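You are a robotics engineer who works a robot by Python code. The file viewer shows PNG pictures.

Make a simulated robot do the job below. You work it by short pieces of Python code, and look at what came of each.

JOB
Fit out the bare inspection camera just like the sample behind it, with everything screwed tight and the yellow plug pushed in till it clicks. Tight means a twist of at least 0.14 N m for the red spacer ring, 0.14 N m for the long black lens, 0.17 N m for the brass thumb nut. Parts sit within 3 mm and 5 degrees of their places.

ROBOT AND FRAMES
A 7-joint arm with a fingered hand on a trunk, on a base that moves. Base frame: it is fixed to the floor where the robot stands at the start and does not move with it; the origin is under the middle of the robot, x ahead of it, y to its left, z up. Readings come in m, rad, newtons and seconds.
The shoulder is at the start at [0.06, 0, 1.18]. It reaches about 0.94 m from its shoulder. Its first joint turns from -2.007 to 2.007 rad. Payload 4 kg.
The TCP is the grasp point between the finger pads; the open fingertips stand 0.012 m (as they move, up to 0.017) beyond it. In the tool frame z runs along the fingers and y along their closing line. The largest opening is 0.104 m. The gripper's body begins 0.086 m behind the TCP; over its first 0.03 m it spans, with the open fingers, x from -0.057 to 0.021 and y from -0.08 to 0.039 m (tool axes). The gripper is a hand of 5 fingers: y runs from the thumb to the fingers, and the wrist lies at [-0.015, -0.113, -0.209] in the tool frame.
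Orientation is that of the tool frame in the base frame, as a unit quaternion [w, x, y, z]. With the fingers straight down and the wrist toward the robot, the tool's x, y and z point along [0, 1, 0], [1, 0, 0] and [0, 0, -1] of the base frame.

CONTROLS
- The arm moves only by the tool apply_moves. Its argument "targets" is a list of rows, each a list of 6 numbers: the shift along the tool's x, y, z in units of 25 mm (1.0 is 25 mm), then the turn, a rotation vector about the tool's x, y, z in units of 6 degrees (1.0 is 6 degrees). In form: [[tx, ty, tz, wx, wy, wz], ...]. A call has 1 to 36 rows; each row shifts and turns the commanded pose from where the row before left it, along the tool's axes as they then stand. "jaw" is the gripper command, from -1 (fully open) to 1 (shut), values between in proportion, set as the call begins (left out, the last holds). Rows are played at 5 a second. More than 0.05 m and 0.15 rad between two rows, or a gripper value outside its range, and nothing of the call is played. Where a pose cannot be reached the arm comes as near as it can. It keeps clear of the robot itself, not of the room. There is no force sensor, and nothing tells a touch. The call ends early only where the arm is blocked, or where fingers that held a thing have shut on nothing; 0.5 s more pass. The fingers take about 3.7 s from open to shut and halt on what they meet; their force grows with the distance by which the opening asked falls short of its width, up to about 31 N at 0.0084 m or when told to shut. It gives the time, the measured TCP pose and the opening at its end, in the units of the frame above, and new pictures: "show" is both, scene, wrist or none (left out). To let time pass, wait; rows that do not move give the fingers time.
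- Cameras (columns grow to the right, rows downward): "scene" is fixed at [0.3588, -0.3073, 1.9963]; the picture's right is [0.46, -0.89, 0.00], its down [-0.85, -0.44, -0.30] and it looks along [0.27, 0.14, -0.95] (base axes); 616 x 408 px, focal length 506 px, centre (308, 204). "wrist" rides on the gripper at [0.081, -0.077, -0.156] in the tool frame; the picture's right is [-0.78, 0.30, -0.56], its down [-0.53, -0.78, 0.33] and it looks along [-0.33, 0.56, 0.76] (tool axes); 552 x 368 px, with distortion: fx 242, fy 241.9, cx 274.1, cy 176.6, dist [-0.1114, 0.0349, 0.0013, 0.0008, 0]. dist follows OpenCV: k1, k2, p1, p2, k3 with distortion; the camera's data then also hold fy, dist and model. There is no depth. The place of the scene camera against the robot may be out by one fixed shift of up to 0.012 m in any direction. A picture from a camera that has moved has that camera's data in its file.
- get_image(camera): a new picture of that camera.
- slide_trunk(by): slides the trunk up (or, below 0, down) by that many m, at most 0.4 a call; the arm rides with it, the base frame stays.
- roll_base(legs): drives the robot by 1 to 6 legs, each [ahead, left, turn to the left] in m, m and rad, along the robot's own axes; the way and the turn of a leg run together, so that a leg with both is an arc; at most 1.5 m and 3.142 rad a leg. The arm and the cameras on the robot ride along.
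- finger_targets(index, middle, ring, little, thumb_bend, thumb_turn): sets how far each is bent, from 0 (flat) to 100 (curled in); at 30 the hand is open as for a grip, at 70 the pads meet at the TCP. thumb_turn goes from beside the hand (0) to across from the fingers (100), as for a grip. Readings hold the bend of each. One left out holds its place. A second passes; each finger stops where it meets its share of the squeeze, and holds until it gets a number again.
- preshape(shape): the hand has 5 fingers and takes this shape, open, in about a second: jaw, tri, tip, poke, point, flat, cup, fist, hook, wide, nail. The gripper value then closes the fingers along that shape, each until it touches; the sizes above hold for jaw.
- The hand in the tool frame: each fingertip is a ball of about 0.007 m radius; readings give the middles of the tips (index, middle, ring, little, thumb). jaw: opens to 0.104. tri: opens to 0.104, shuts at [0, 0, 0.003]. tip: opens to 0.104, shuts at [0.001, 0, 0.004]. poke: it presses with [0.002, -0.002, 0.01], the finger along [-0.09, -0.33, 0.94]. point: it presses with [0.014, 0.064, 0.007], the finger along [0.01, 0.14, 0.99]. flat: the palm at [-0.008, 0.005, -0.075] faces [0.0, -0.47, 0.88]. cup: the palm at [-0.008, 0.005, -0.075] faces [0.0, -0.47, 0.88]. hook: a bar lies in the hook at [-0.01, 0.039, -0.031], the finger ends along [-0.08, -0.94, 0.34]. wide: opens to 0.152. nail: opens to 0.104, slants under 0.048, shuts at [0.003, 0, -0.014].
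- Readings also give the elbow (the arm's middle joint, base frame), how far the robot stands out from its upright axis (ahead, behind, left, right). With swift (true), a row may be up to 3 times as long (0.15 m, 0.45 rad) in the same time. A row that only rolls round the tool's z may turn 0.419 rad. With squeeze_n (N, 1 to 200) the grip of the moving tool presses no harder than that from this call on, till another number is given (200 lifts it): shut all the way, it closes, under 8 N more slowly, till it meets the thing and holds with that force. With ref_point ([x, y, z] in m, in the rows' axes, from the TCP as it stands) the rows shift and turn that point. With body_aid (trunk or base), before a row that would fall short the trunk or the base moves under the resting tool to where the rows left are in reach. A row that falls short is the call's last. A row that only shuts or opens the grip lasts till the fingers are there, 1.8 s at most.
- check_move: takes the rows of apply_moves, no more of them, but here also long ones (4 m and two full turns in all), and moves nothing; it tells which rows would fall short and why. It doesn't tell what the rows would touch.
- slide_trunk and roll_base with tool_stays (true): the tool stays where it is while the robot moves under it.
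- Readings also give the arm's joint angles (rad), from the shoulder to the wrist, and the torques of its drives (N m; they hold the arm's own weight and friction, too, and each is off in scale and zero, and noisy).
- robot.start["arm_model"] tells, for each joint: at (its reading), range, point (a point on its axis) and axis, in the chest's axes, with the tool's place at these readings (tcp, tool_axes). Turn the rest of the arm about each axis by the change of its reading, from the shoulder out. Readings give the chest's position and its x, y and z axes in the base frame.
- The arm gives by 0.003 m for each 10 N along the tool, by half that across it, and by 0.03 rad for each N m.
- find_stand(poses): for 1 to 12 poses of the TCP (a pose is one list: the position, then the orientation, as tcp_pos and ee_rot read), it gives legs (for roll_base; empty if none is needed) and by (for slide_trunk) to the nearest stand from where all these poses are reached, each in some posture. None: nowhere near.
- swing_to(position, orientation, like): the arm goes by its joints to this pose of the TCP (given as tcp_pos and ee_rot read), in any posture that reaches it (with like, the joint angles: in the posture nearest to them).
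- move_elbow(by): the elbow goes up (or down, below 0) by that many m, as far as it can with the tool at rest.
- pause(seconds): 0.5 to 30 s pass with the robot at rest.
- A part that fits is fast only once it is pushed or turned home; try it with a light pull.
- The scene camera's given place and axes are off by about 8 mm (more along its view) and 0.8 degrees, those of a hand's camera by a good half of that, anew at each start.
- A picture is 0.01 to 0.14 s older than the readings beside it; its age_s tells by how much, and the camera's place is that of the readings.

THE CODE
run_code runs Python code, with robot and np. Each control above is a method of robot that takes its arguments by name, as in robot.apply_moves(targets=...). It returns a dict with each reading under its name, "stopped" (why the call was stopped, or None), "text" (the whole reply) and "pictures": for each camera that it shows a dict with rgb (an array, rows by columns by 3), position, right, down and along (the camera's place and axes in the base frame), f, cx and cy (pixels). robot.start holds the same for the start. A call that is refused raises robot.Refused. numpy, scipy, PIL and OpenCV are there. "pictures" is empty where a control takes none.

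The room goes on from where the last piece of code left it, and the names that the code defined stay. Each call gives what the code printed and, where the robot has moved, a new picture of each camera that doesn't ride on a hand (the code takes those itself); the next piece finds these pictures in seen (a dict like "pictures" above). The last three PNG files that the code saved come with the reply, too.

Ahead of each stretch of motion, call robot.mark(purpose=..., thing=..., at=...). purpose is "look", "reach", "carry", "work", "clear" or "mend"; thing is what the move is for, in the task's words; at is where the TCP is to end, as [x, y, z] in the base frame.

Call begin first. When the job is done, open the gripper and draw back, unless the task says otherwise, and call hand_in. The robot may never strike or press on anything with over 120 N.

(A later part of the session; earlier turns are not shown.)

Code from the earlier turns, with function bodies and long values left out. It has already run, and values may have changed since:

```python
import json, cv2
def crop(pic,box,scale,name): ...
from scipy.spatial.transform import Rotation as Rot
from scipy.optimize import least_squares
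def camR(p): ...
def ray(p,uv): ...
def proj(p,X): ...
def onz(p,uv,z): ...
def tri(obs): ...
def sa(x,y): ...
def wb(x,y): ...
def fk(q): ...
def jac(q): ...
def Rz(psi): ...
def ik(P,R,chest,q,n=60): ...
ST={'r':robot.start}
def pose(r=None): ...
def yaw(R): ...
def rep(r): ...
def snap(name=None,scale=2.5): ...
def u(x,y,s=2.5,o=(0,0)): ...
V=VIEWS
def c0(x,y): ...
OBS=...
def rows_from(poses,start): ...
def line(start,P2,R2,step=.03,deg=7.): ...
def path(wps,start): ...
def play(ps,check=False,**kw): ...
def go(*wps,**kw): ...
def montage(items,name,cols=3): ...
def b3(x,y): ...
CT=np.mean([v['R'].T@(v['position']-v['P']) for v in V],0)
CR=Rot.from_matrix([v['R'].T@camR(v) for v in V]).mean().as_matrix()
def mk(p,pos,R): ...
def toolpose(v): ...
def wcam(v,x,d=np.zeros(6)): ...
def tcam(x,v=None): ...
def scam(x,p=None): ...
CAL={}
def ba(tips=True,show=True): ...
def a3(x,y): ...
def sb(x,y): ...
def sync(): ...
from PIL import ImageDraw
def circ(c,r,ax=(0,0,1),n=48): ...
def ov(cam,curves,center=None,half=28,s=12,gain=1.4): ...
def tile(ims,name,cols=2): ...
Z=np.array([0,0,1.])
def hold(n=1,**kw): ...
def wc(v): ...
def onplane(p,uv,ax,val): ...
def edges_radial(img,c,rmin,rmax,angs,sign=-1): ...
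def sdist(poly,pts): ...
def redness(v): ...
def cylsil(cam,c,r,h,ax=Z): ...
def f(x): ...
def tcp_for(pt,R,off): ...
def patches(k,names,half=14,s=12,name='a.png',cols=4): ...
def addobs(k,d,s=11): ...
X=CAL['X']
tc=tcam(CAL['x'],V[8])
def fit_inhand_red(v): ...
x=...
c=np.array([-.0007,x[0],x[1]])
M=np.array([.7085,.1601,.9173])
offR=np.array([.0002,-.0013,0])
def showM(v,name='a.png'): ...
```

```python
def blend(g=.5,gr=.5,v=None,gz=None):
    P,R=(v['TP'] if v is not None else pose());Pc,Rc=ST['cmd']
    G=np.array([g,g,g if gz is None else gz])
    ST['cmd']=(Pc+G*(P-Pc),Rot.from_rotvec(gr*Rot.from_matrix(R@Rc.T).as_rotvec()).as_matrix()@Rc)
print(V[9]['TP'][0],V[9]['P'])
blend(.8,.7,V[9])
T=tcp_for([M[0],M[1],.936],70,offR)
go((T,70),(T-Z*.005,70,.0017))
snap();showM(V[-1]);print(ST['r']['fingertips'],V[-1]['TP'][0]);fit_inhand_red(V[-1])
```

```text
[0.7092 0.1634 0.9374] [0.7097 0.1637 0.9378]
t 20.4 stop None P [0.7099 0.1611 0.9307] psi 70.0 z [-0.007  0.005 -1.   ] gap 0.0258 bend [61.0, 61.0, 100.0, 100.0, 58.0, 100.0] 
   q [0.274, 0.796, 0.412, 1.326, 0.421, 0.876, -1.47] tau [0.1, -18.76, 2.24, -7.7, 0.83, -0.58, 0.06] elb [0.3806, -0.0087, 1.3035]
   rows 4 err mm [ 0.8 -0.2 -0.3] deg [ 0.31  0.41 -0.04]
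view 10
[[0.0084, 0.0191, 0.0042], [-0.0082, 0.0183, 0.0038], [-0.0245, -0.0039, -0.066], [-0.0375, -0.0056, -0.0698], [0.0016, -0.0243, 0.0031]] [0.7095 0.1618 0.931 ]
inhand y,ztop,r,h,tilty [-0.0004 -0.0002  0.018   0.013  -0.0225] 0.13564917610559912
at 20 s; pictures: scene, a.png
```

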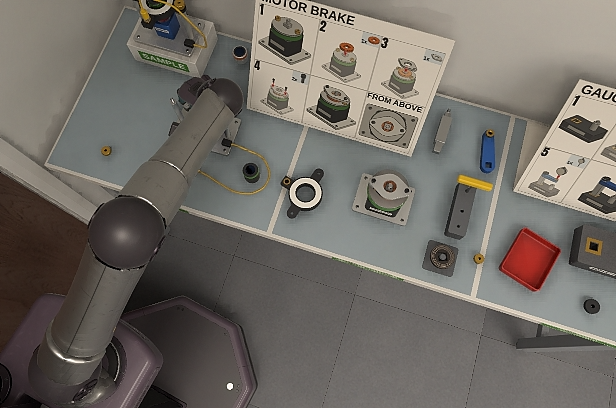

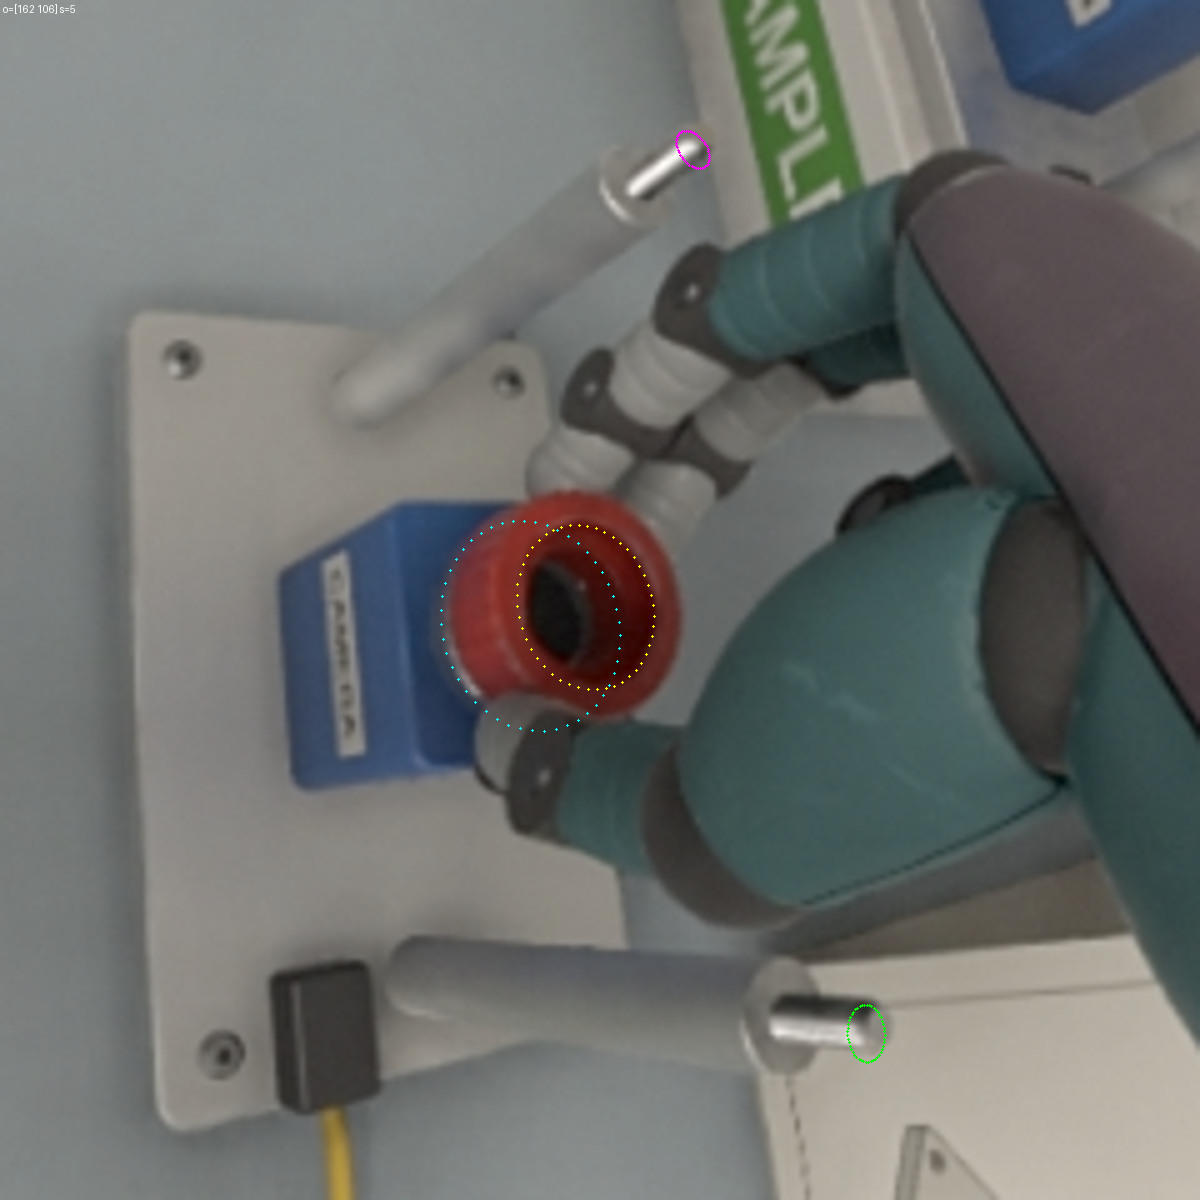

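```python
robot.mark(purpose='work',thing='red spacer ring',at=[float(T[0]),float(T[1]),.928])
go((T-Z*.0065,70))
snap();showM(V[-1]);print(ST['r']['fingertips'],V[-1]['TP'][0]);fit_inhand_red(V[-1])
def gray(v): return cv2.cvtColor(v['rgb'],cv2.COLOR_RGB2GRAY)
def flow(v1,v2,pts,win=21):
    p=np.array(pts,np.float32).reshape(-1,1,2);q,st,er=cv2.calcOpticalFlowPyrLK(gray(v1),gray(v2),p,None,winSize=(win,win),maxLevel=2,criteria=(3,50,1e-3));return (q-p)[:,0]
def relmove(v1,v2,names=('hFL','hFR','hBL','postL','postR'),extra=()):
    c=wc(v1);Xs=np.array([CAL['X'][n]-(Z*.006 if n.startswith('post') else 0) for n in names]+list(extra));p=proj(c,Xs);d=flow(v1,v2,p,15)
    s=least_squares(lambda t:(proj(c,Xs-t)-p-d).ravel(),np.zeros(3),x_scale=.001,loss='soft_l1',f_scale=.3);print('hand moved mm',(s.x*1000).round(2),'res',np.std(s.fun).round(2))
relmove(V[9],V[10]);relmove(V[10],V[11]);print(flow(V[9],V[11],[(285,228),(275,212)],17))
```

```text
t 21.0 stop None P [0.7098 0.1613 0.9303] psi 69.9 z [-0.003  0.005 -1.   ] gap 0.0258 bend [61.0, 61.0, 100.0, 100.0, 58.0, 100.0] 
   q [0.272, 0.796, 0.412, 1.328, 0.422, 0.873, -1.471] tau [-1.12, -16.81, 2.25, -6.8, 0.66, -0.2, 0.11] elb [0.3798, -0.0098, 1.3032]
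   rows 1 err mm [0.7 0.  0.8] deg [ 0.27  0.19 -0.15]
view 11
[[0.0084, 0.0191, 0.0042], [-0.0091, 0.0192, 0.0041], [-0.0245, -0.0039, -0.066], [-0.0375, -0.0056, -0.0698], [0.0016, -0.0243, 0.0031]] [0.7094 0.1617 0.9302]
inhand y,ztop,r,h,tilty [-0.0007 -0.0012  0.018   0.0127 -0.017 ] 0.1382199689331693
hand moved mm [ 0.35 -1.76 -5.82] res 0.82
hand moved mm [-0.09  0.18 -0.95] res 0.11
[[ -9.0506 -11.9571]
 [ -0.4826   0.1028]]
at 21 s; pictures: scene, a.png
```

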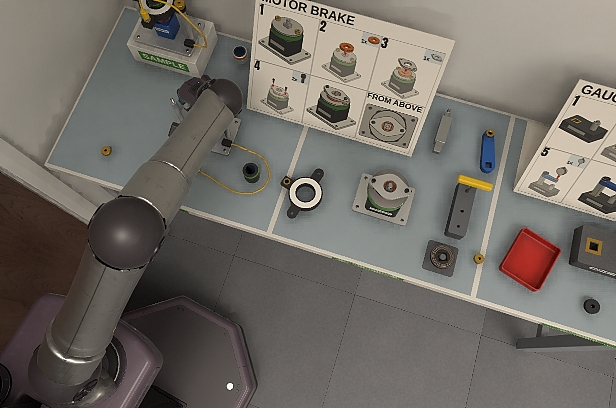

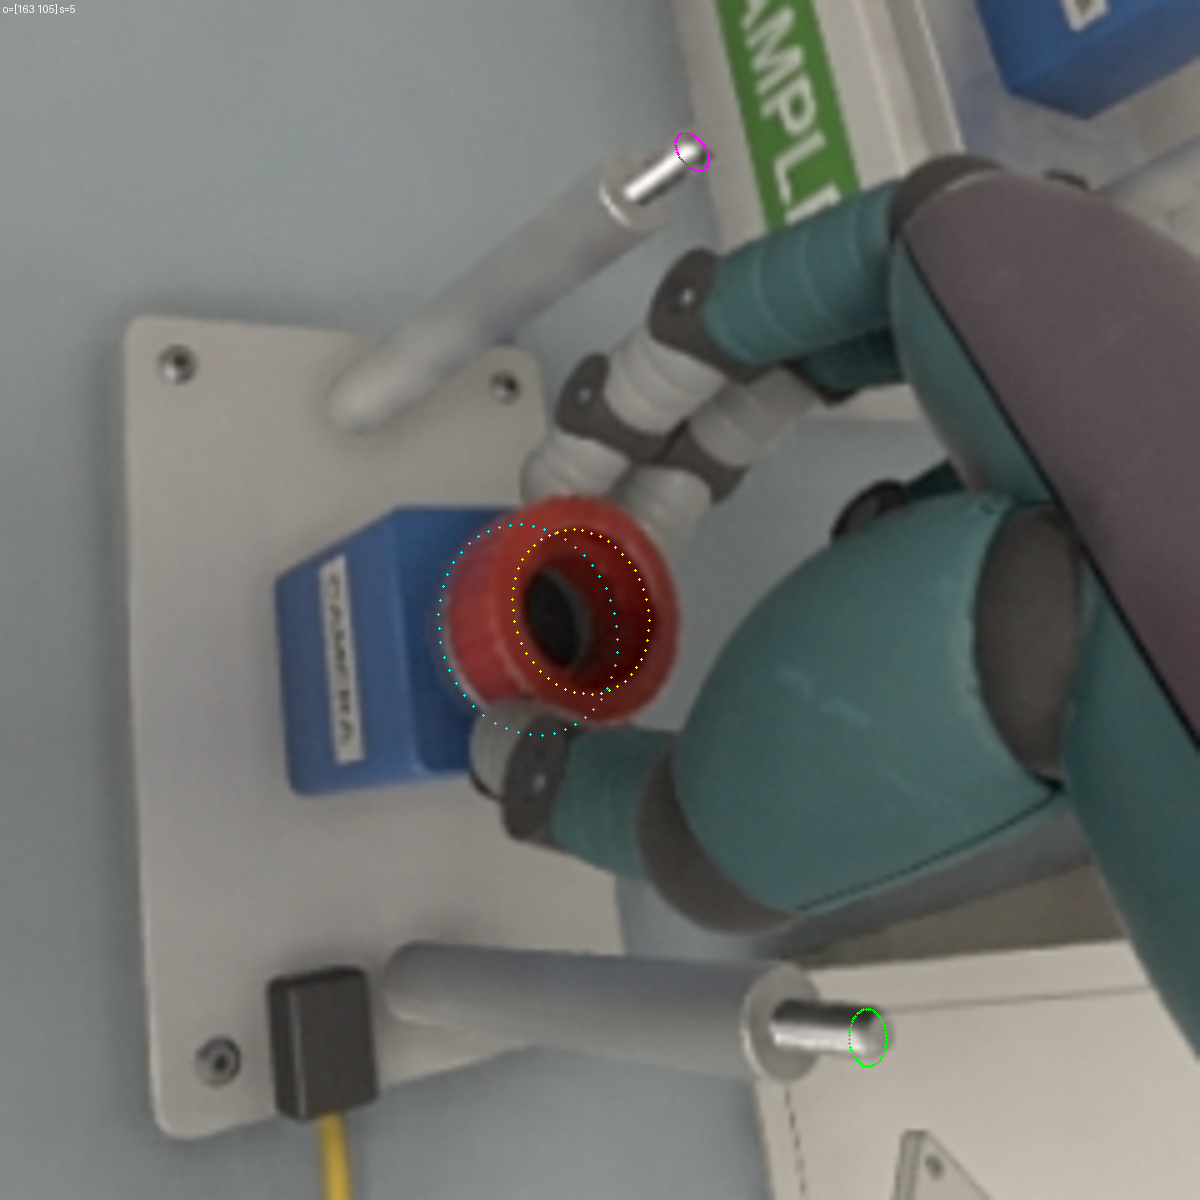

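```python
def arc(c,off,psi0,psi1,z0,z1,deg=12):
    n=max(1,int(np.ceil(abs(psi1-psi0)/deg-1e-6)));out=[]
    for k in range(1,n+1):
        a=psi0+(psi1-psi0)*k/n;out.append((tcp_for([c[0],c[1],z0+(z1-z0)*k/n],a,off),Rz(a)))
    return out
play(arc(M,offR,70,-50,.9295,.929),check=True)
r=play(arc(M,offR,70,25,.9295,.9293,9))
snap();showM(V[-1]);print(ST['r']['fingertips'],V[-1]['TP'][0]);fit_inhand_red(V[-1])
def scene(name='b.png',box=(150,70,270,170),s=9):
    p=robot.get_image(camera='scene')['pictures']['scene'];crop(p,box,s,name);return p
scene()
```

```text
every row is in reach
fingertips at the last pose, as now bent (base frame): [[0.729, 0.151, 0.925], [0.715, 0.139, 0.925], [0.688, 0.146, 0.995], [0.678, 0.14, 0.999], [0.695, 0.178, 0.926]]
t 22.5 stop None P [0.7124 0.1616 0.9302] psi 25.3 z [ 0.002  0.006 -1.   ] gap 0.0267 bend [61.0, 62.0, 100.0, 100.0, 57.0, 100.0] 
   q [0.005, 0.597, 0.112, 1.621, 0.496, 0.353, -0.787] tau [-0.3, -14.55, -0.24, -6.63, 0.02, -0.71, 0.08] elb [0.3373, 0.0596, 1.3494]
   rows 5 err mm [2.6 1.1 0.9] deg [ 0.35 -0.09  0.32]
view 12
[[0.0091, 0.0184, 0.0043], [-0.0086, 0.0174, 0.0031], [-0.0245, -0.0039, -0.066], [-0.0375, -0.0056, -0.0698], [-0.0001, -0.0246, 0.0029]] [0.7115 0.1608 0.9296]
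inhand y,ztop,r,h,tilty [-0.0021 -0.0022  0.018   0.0125 -0.0555] 0.1920262418497094
at 22 s; pictures: scene, a.png, b.png
```

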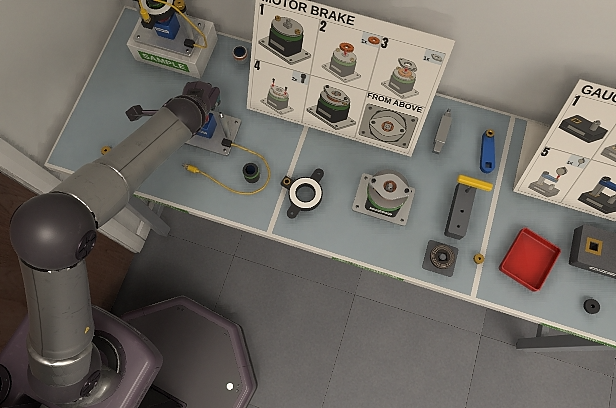

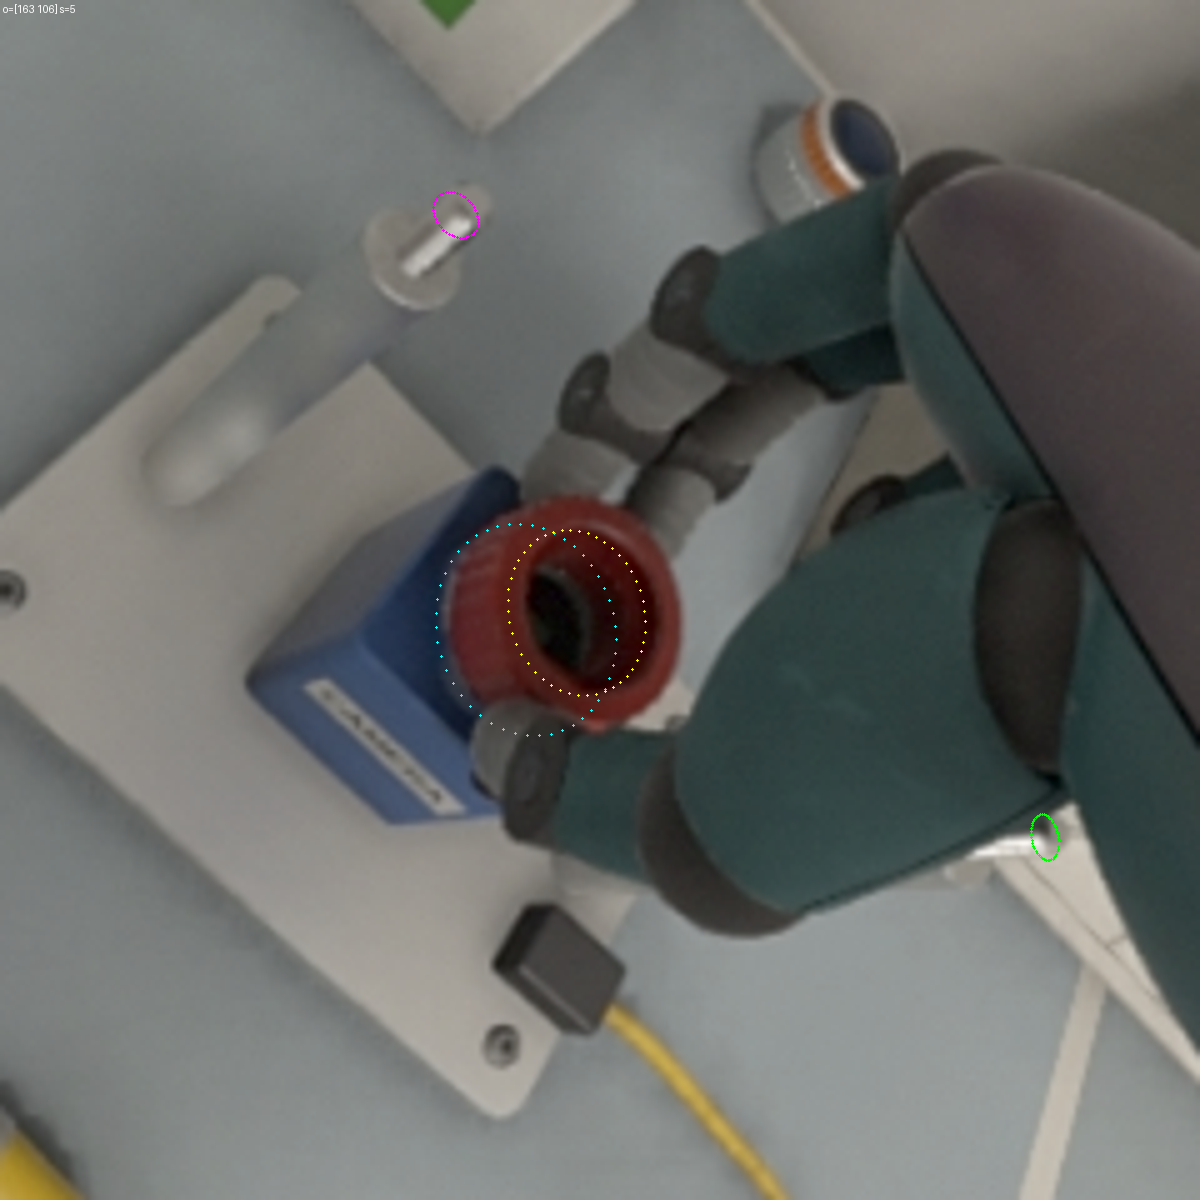

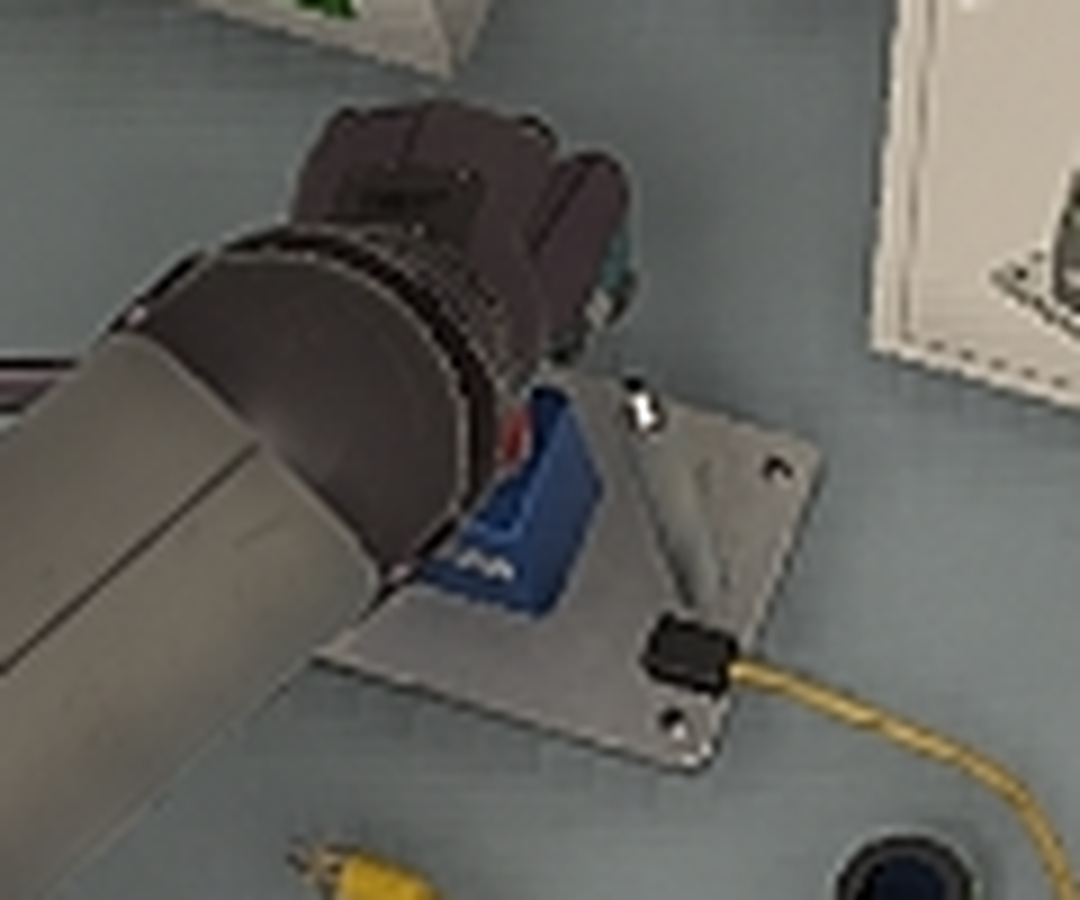

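```python
X=CAL['X']
for n in 'LR': X['shd'+n]=X['post'+n]*[1,1,0]+Z*.9632
def patches(ks,names,half=14,s=12,name='a.png',cols=None):
    ims=[];X=CAL['X']
    for k in ks:
      cam=wc(V[k])
      for n in names:
        cv=[X[n]]
        if n=='mount': cv+=[circ(X[n],.0127),circ(X[n],.0172)]
        if n.startswith('h'): cv+=[circ(X[n],.0040,n=16)]
        if n.startswith('post'): cv+=[circ(X[n],.003,n=16)]
        if n.startswith('shd'): cv+=[circ(X[n],.007,n=24),circ(X[n]+Z*.014,.0025,n=16)]
        im=ov(cam,cv,X[n]+(Z*.005 if n.startswith('shd') else 0),half,s);ImageDraw.Draw(im).text((3,15),'%d %s'%(k,n),fill='yellow');ims.append(im)
    tile(ims,name,cols or len(names))
patches([9,11,12],['hFL','hFR','hBL','pedFR'],half=12,s=14)
patches([3,8,9,11,12,2],['shdL','shdR'],half=20,s=10,name='b.png',cols=4)
tile([ov(wc(V[k]),[circ(M,.0172)],M+Z*.008,half=36,s=9,gain=2) for k in (9,10,11,12)],'c.png')
```

```text
at 22 s; pictures: a.png, b.png, c.png
```

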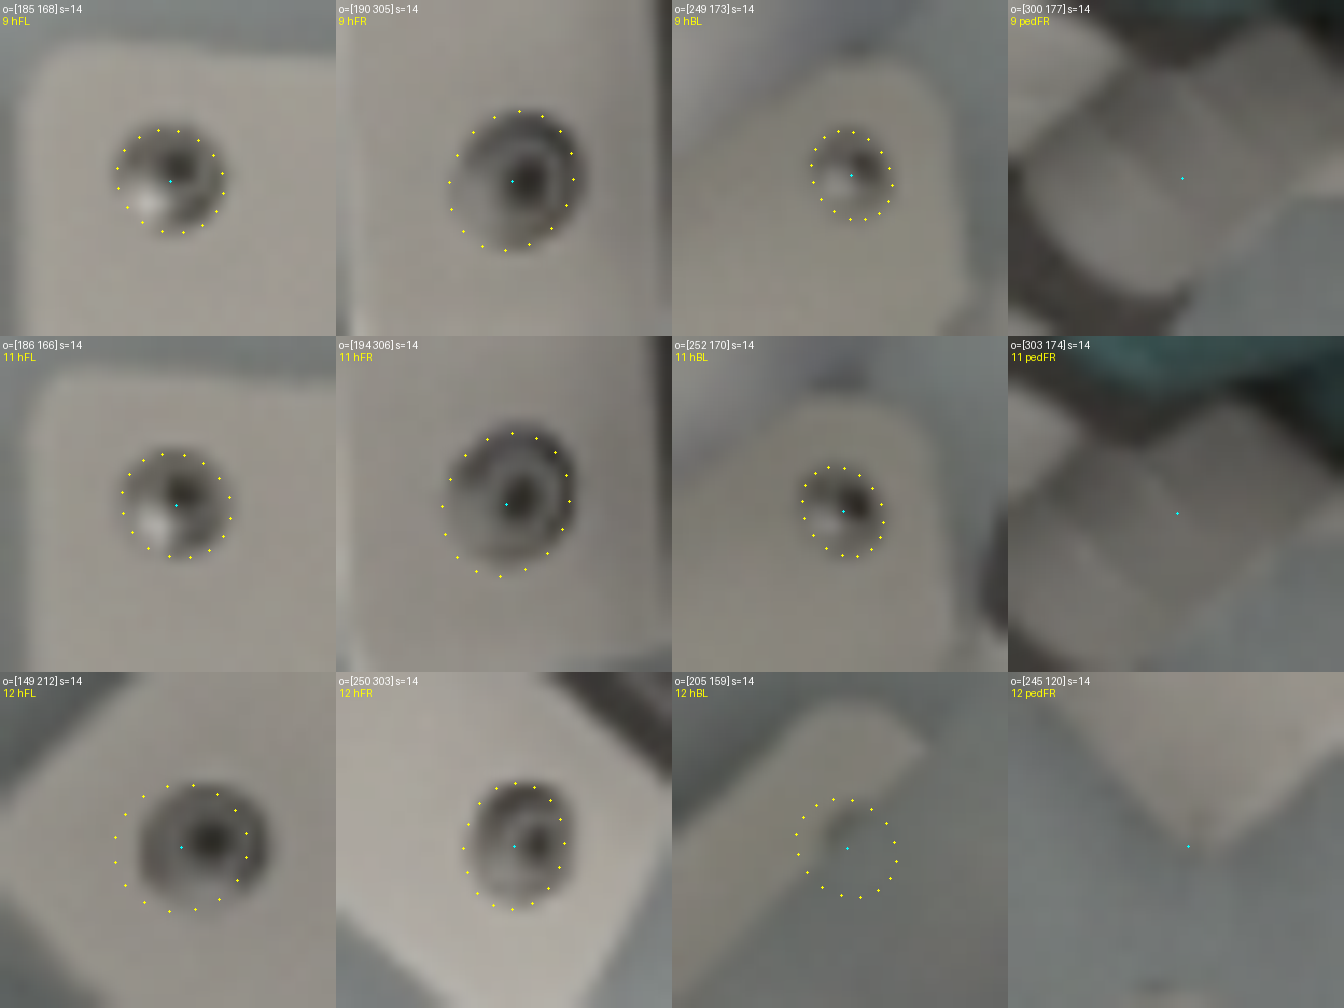

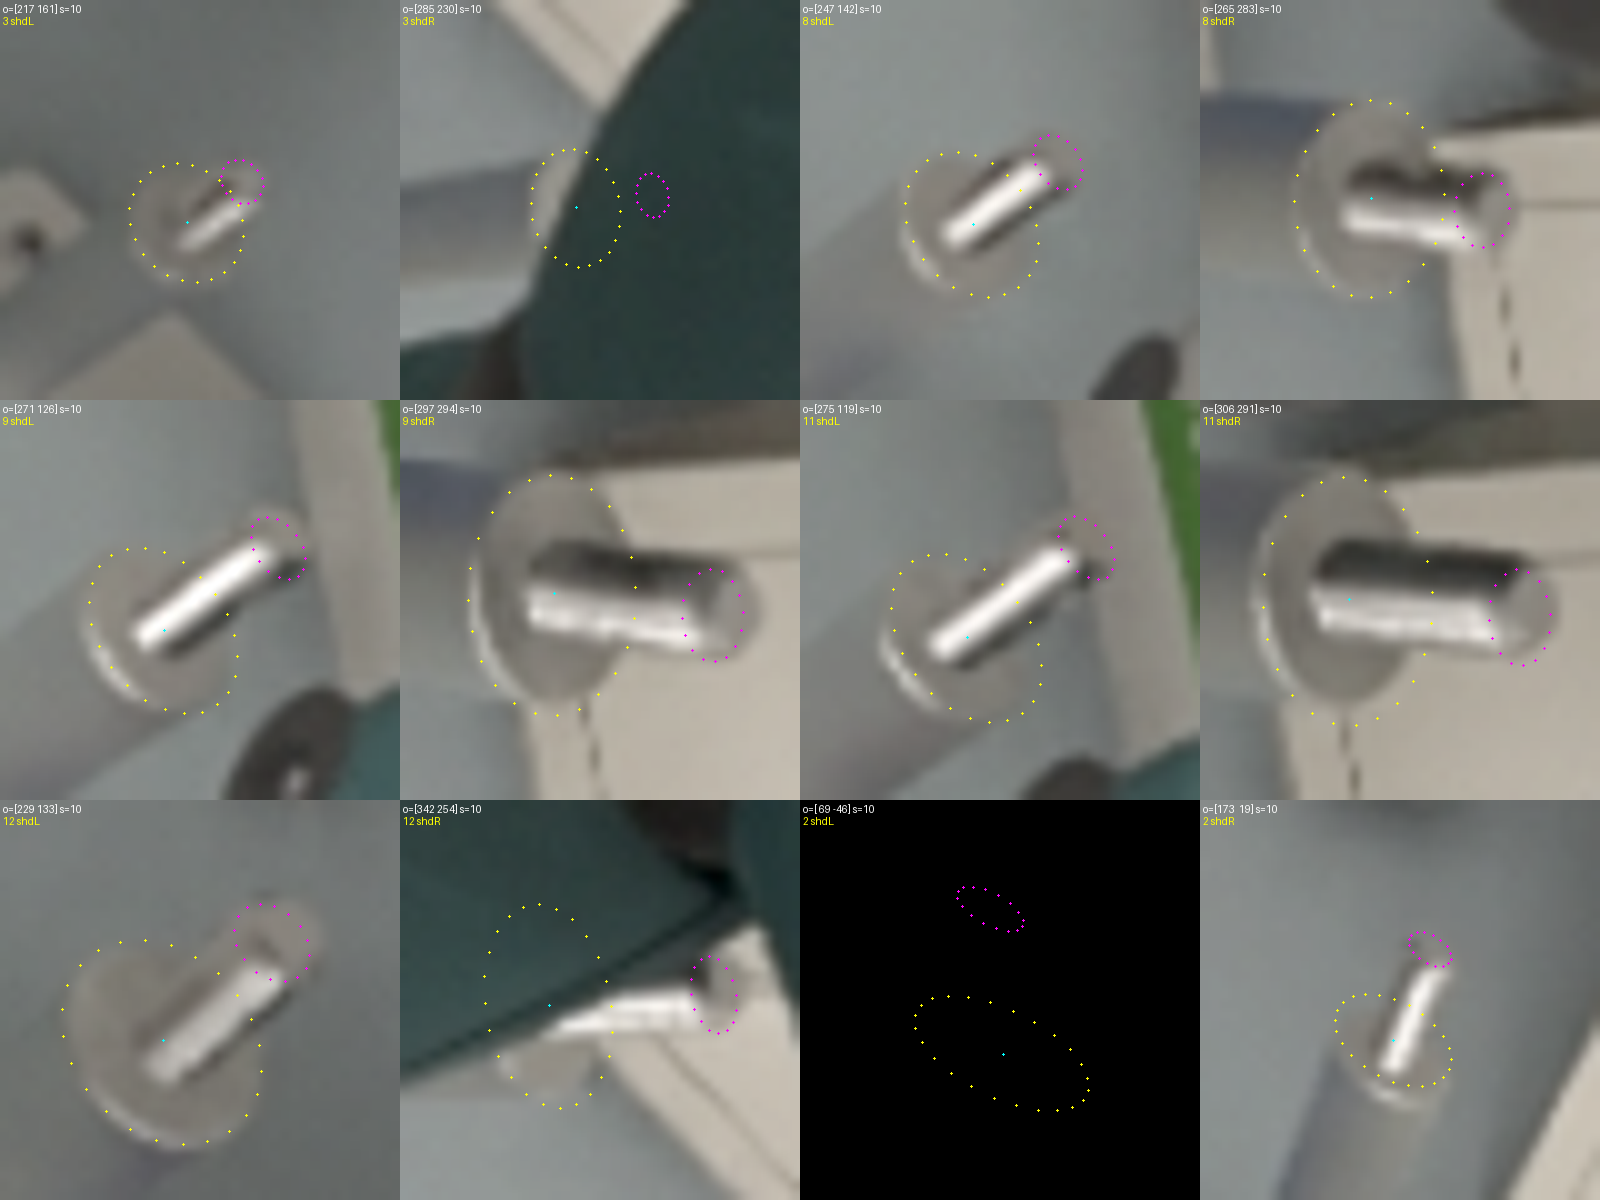

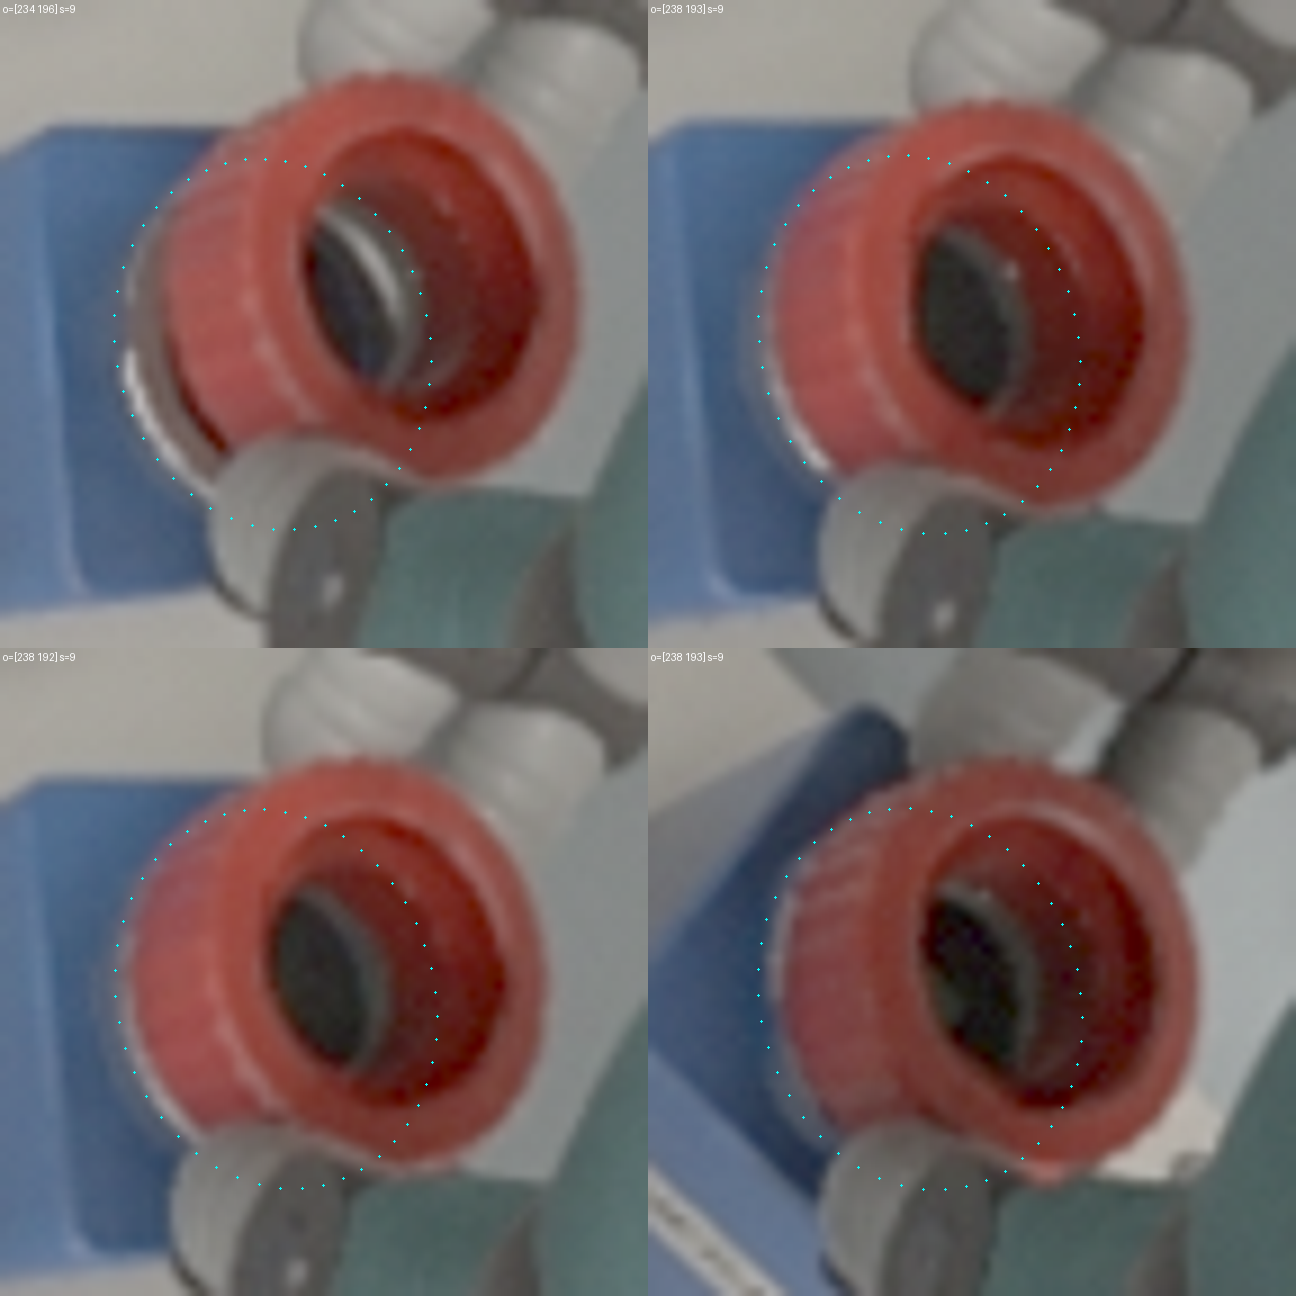

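```python
OBS['shdL']={};OBS['shdR']={}
addobs(9,{'hFL':(1,-3),'hFR':(7,-1),'hBL':(2,-2)},14);addobs(11,{'hFL':(1,-2),'hFR':(5,-8),'hBL':(2,-1)},14);addobs(12,{'hFL':(23,-1),'hFR':(12,0),'pedFR':(18,15)},14)
addobs(3,{'shdL':(1,5)},10);addobs(8,{'shdL':(-3,1),'shdR':(-2,1)},10);addobs(9,{'shdL':(-1,-3),'shdR':(-3,-10)},10);addobs(11,{'shdL':(-8,3),'shdR':(-10,-12)},10);addobs(12,{'shdL':(3,2)},10);addobs(2,{'shdR':(0,12)},10)
ba(show=False);X=CAL['X']
for n in ['mount','shdL','shdR','postL','postR','red','nut','hFL','hFR','hBL','hBR']: print(n,X[n])
def fit_red_world(k,angs=np.arange(140,430,6)):
    v=V[k];cam=CAL['cams'].get(k) or wc(v)
    s_=cylsil(cam,M+Z*.016,.018,.0126);cc=s_.mean(0);rr=np.linalg.norm(s_-cc,axis=1).max()
    e=edges_radial(redness(v),cc,rr*.8,rr*1.2,angs)
    d=M-cam['position'];lat=np.cross(Z,d);lat/=np.linalg.norm(lat)
    s=least_squares(lambda x:sdist(cylsil(cam,X['mount']+lat*x[0]+Z*x[1],x[2],x[3],Z+lat*x[4]),e),[0,.016,.018,.0126,0],x_scale=[.001]*4+[.02],loss='soft_l1',f_scale=.3)
    print(k,'lat,top over mount,r,h,tilt',s.x,np.std(s.fun).round(2))
for k in (9,11,12): fit_red_world(k)
```

```text
wrist [ 0.0034  0.0006  0.001  -0.0019  0.0094 -0.0003] sd [0.0006 0.0005 0.001  0.0015 0.0014 0.0014] 
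scene [-0.0091  0.0074 -0.0064 -0.0112  0.0088 -0.0012] cost 61.25068953793337 324
tips [[-0.001  -0.0099]
 [-0.2272  0.1158]]
mount [0.7081 0.1599 0.9178]
shdL [0.6987 0.2168 0.9624]
shdR [0.7183 0.103  0.9619]
postL [0.6983 0.2163 0.9753]
postR [0.717  0.103  0.9771]
red [0.7096 0.4014 0.8657]
nut [0.5472 0.3414 0.8644]
hFL [0.6597 0.2165 0.8597]
hFR [0.681  0.0903 0.8607]
hBL [0.7365 0.2301 0.8593]
hBR [0.7589 0.1034 0.8593]
9 lat,top over mount,r,h,tilt [0.0021 0.0235 0.0176 0.0213 0.0927] 0.95
11 lat,top over mount,r,h,tilt [-0.0002  0.0164  0.0178  0.0129 -0.0173] 0.15
12 lat,top over mount,r,h,tilt [ 0.0003  0.0164  0.0177  0.0131 -0.033 ] 0.2
at 22 s; pictures: none, as the robot has not moved
```

```python
def batool(k):
    c=CAL['cams'][k];x=CAL['x'];R=camR(c)@(Rot.from_rotvec(x[3:6]).as_matrix()@CR).T;return c['position']-R@(CT+x[:3]),R
def tipcenter(t):
    p=np.array(t)[[0,1,4],:2];A=2*(p[1:]-p[0]);b=(p[1:]**2).sum(1)-(p[0]**2).sum();c=np.linalg.solve(A,b);return c,np.linalg.norm(p[0]-c)
for k in (9,11,12):
    P,R=batool(k);c,rr=tipcenter(V[k]['tips']);print(k,P,R[:,2],c,rr,P+R@np.r_[c,.004])
M=np.array([.7083,.1599,.9178])
ST['cmd']=(ST['cmd'][0]+[.0005,0,0],ST['cmd'][1])
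r=play(arc(M,offR,25,-50,.9293,.9287,9.5))
snap();showM(V[-1]);print(ST['r']['fingertips'],V[-1]['TP'][0]);fit_inhand_red(V[-1]);fit_red_world(len(V)-1)
scene()
```

```text
9 [0.7091 0.1633 0.9372] [ 0.     -0.0022 -1.    ] [ 0.0011 -0.002 ] 0.02228444831482292 [0.7075 0.1618 0.9332]
11 [0.7094 0.1615 0.9305] [-0.0028  0.0055 -1.    ] [-0.0005 -0.0017] 0.022651679538554754 [0.7092 0.1598 0.9265]
12 [0.7111 0.1612 0.9296] [ 0.0013  0.0065 -1.    ] [ 0.0014 -0.0024] 0.02221410990014117 [0.7083 0.1615 0.9256]
t 24.6 stop None P [0.7099 0.1591 0.9304] psi -50.0 z [ 0.003  0.003 -1.   ] gap 0.0264 bend [61.0, 62.0, 100.0, 100.0, 58.0, 100.0] 
   q [-1.007, 1.023, -1.143, 1.461, 0.431, 0.796, 0.916] tau [-0.21, -15.11, -6.05, -5.16, -0.2, -0.39, 0.23] elb [0.3005, 0.3133, 1.2435]
   rows 8 err mm [0.9 0.3 1.7] deg [ 0.19 -0.18 -0.01]
view 13
[[0.0091, 0.0184, 0.0043], [-0.0096, 0.0191, 0.0025], [-0.0245, -0.0039, -0.066], [-0.0375, -0.0056, -0.0698], [-0.0006, -0.0241, 0.003]] [0.7095 0.1589 0.9306]
inhand y,ztop,r,h,tilty [-0.0022 -0.0033  0.018   0.0122 -0.0504] 0.20255029213708695
13 lat,top over mount,r,h,tilt [-0.0005  0.0163  0.018   0.0127 -0.0265] 0.21
at 25 s; pictures: scene, a.png, b.png
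```

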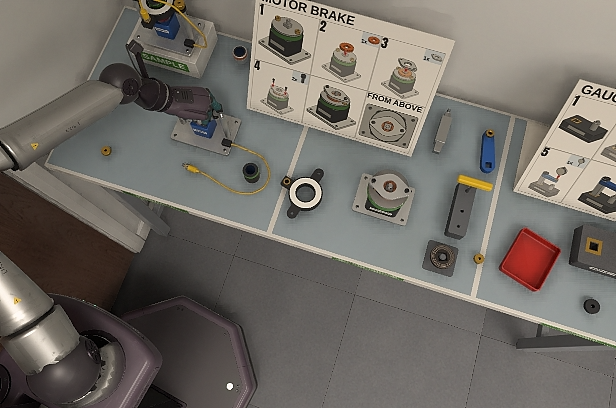

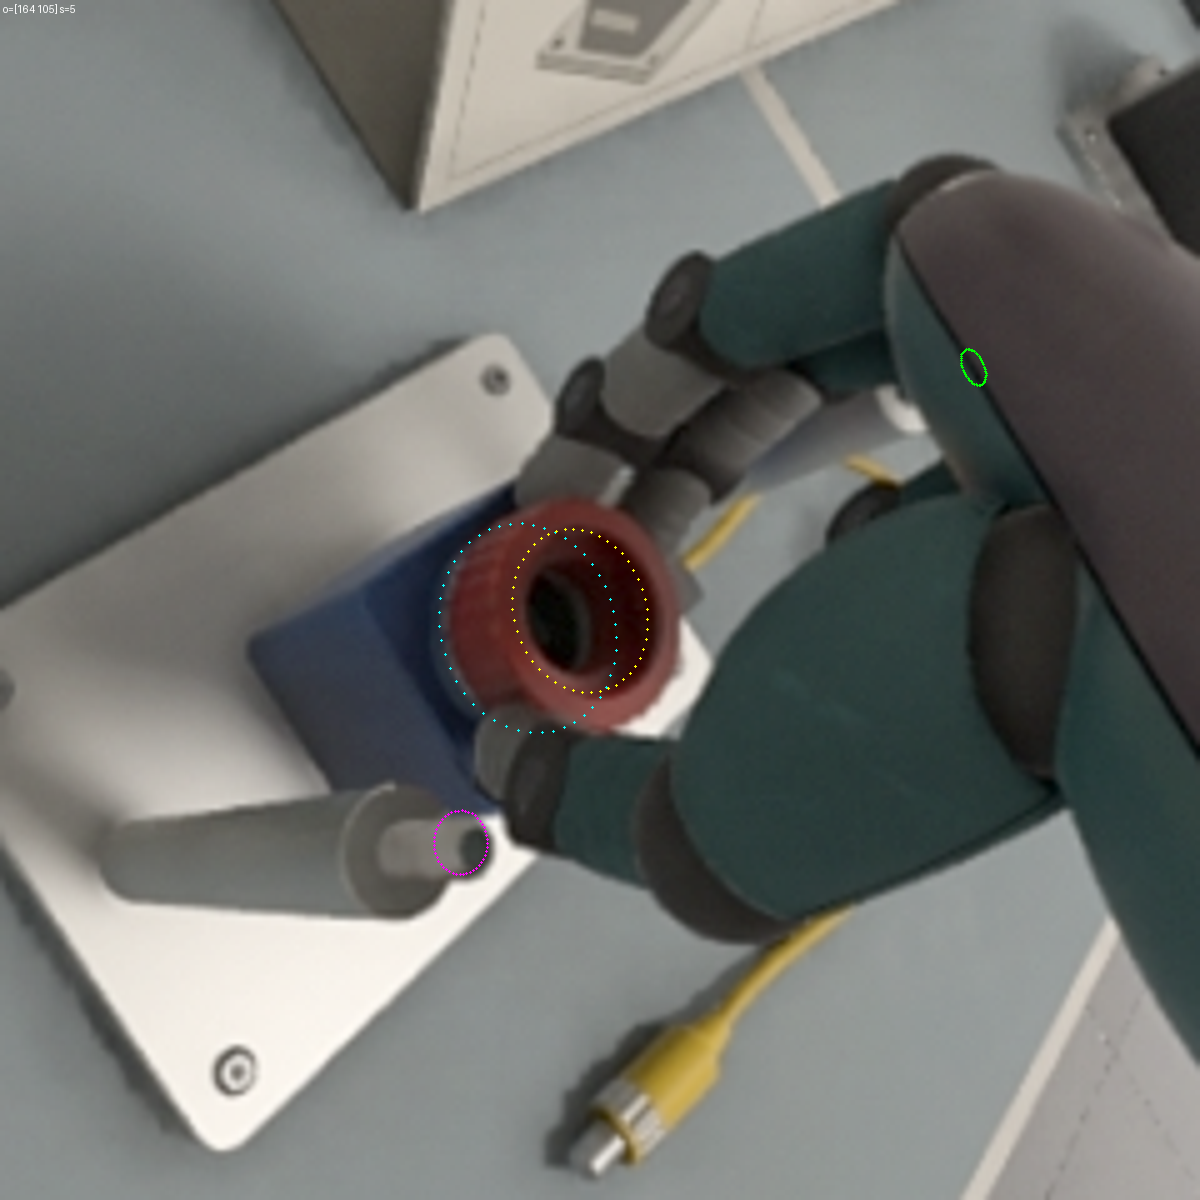

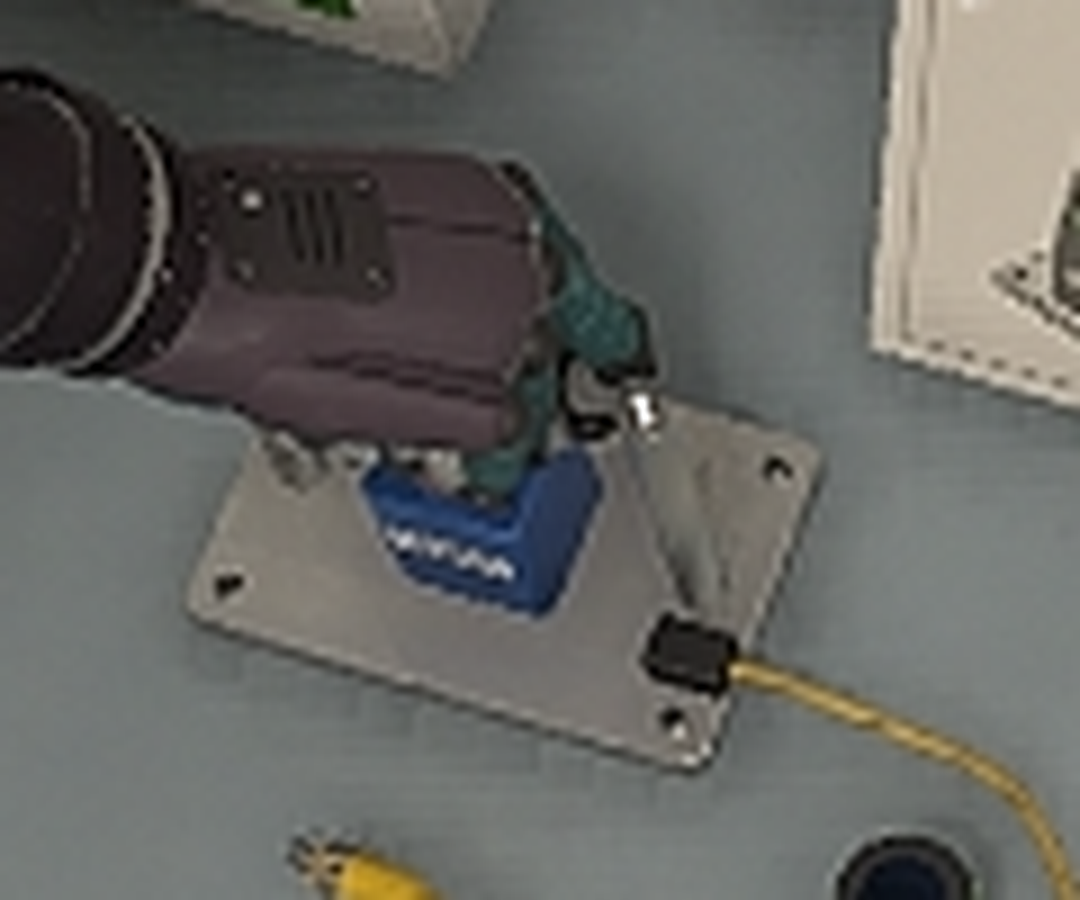

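```python
def jawfor(g): return 1-2*g/.104
r=play([(tcp_for([M[0],M[1],.9305],-50,offR),Rz(-50))]*3,jaw=jawfor(.040))
snap();showM(V[-1]);print(ST['r']['fingertips'],V[-1]['TP'][0]);fit_red_world(len(V)-1)
patches([13,14],['hFL','hBR','boardL','shdL'],half=20,s=10,name='b.png')
```

```text
t 25.8 stop None P [0.7098 0.1588 0.9304] psi -50.0 z [ 0.001  0.004 -1.   ] gap 0.0409 bend [54.0, 54.0, 98.0, 98.0, 54.0, 100.0] 
   q [-1.012, 1.028, -1.159, 1.461, 0.449, 0.803, 0.902] tau [-0.39, -17.43, -7.22, -4.97, -0.45, -0.56, 0.14] elb [0.2987, 0.3128, 1.2409]
   rows 3 err mm [ 0.8  0.  -0.1] deg [ 0.25 -0.03 -0.01]
view 14
[[0.009, 0.0271, 0.0038], [-0.0088, 0.0271, 0.0042], [-0.0258, -0.0055, -0.0601], [-0.037, -0.008, -0.0655], [0.0003, -0.0289, 0.0028]] [0.7094 0.1587 0.9305]
14 lat,top over mount,r,h,tilt [-0.0007  0.0161  0.0181  0.0124 -0.0476] 0.27
at 26 s; pictures: scene, a.png, b.png
```

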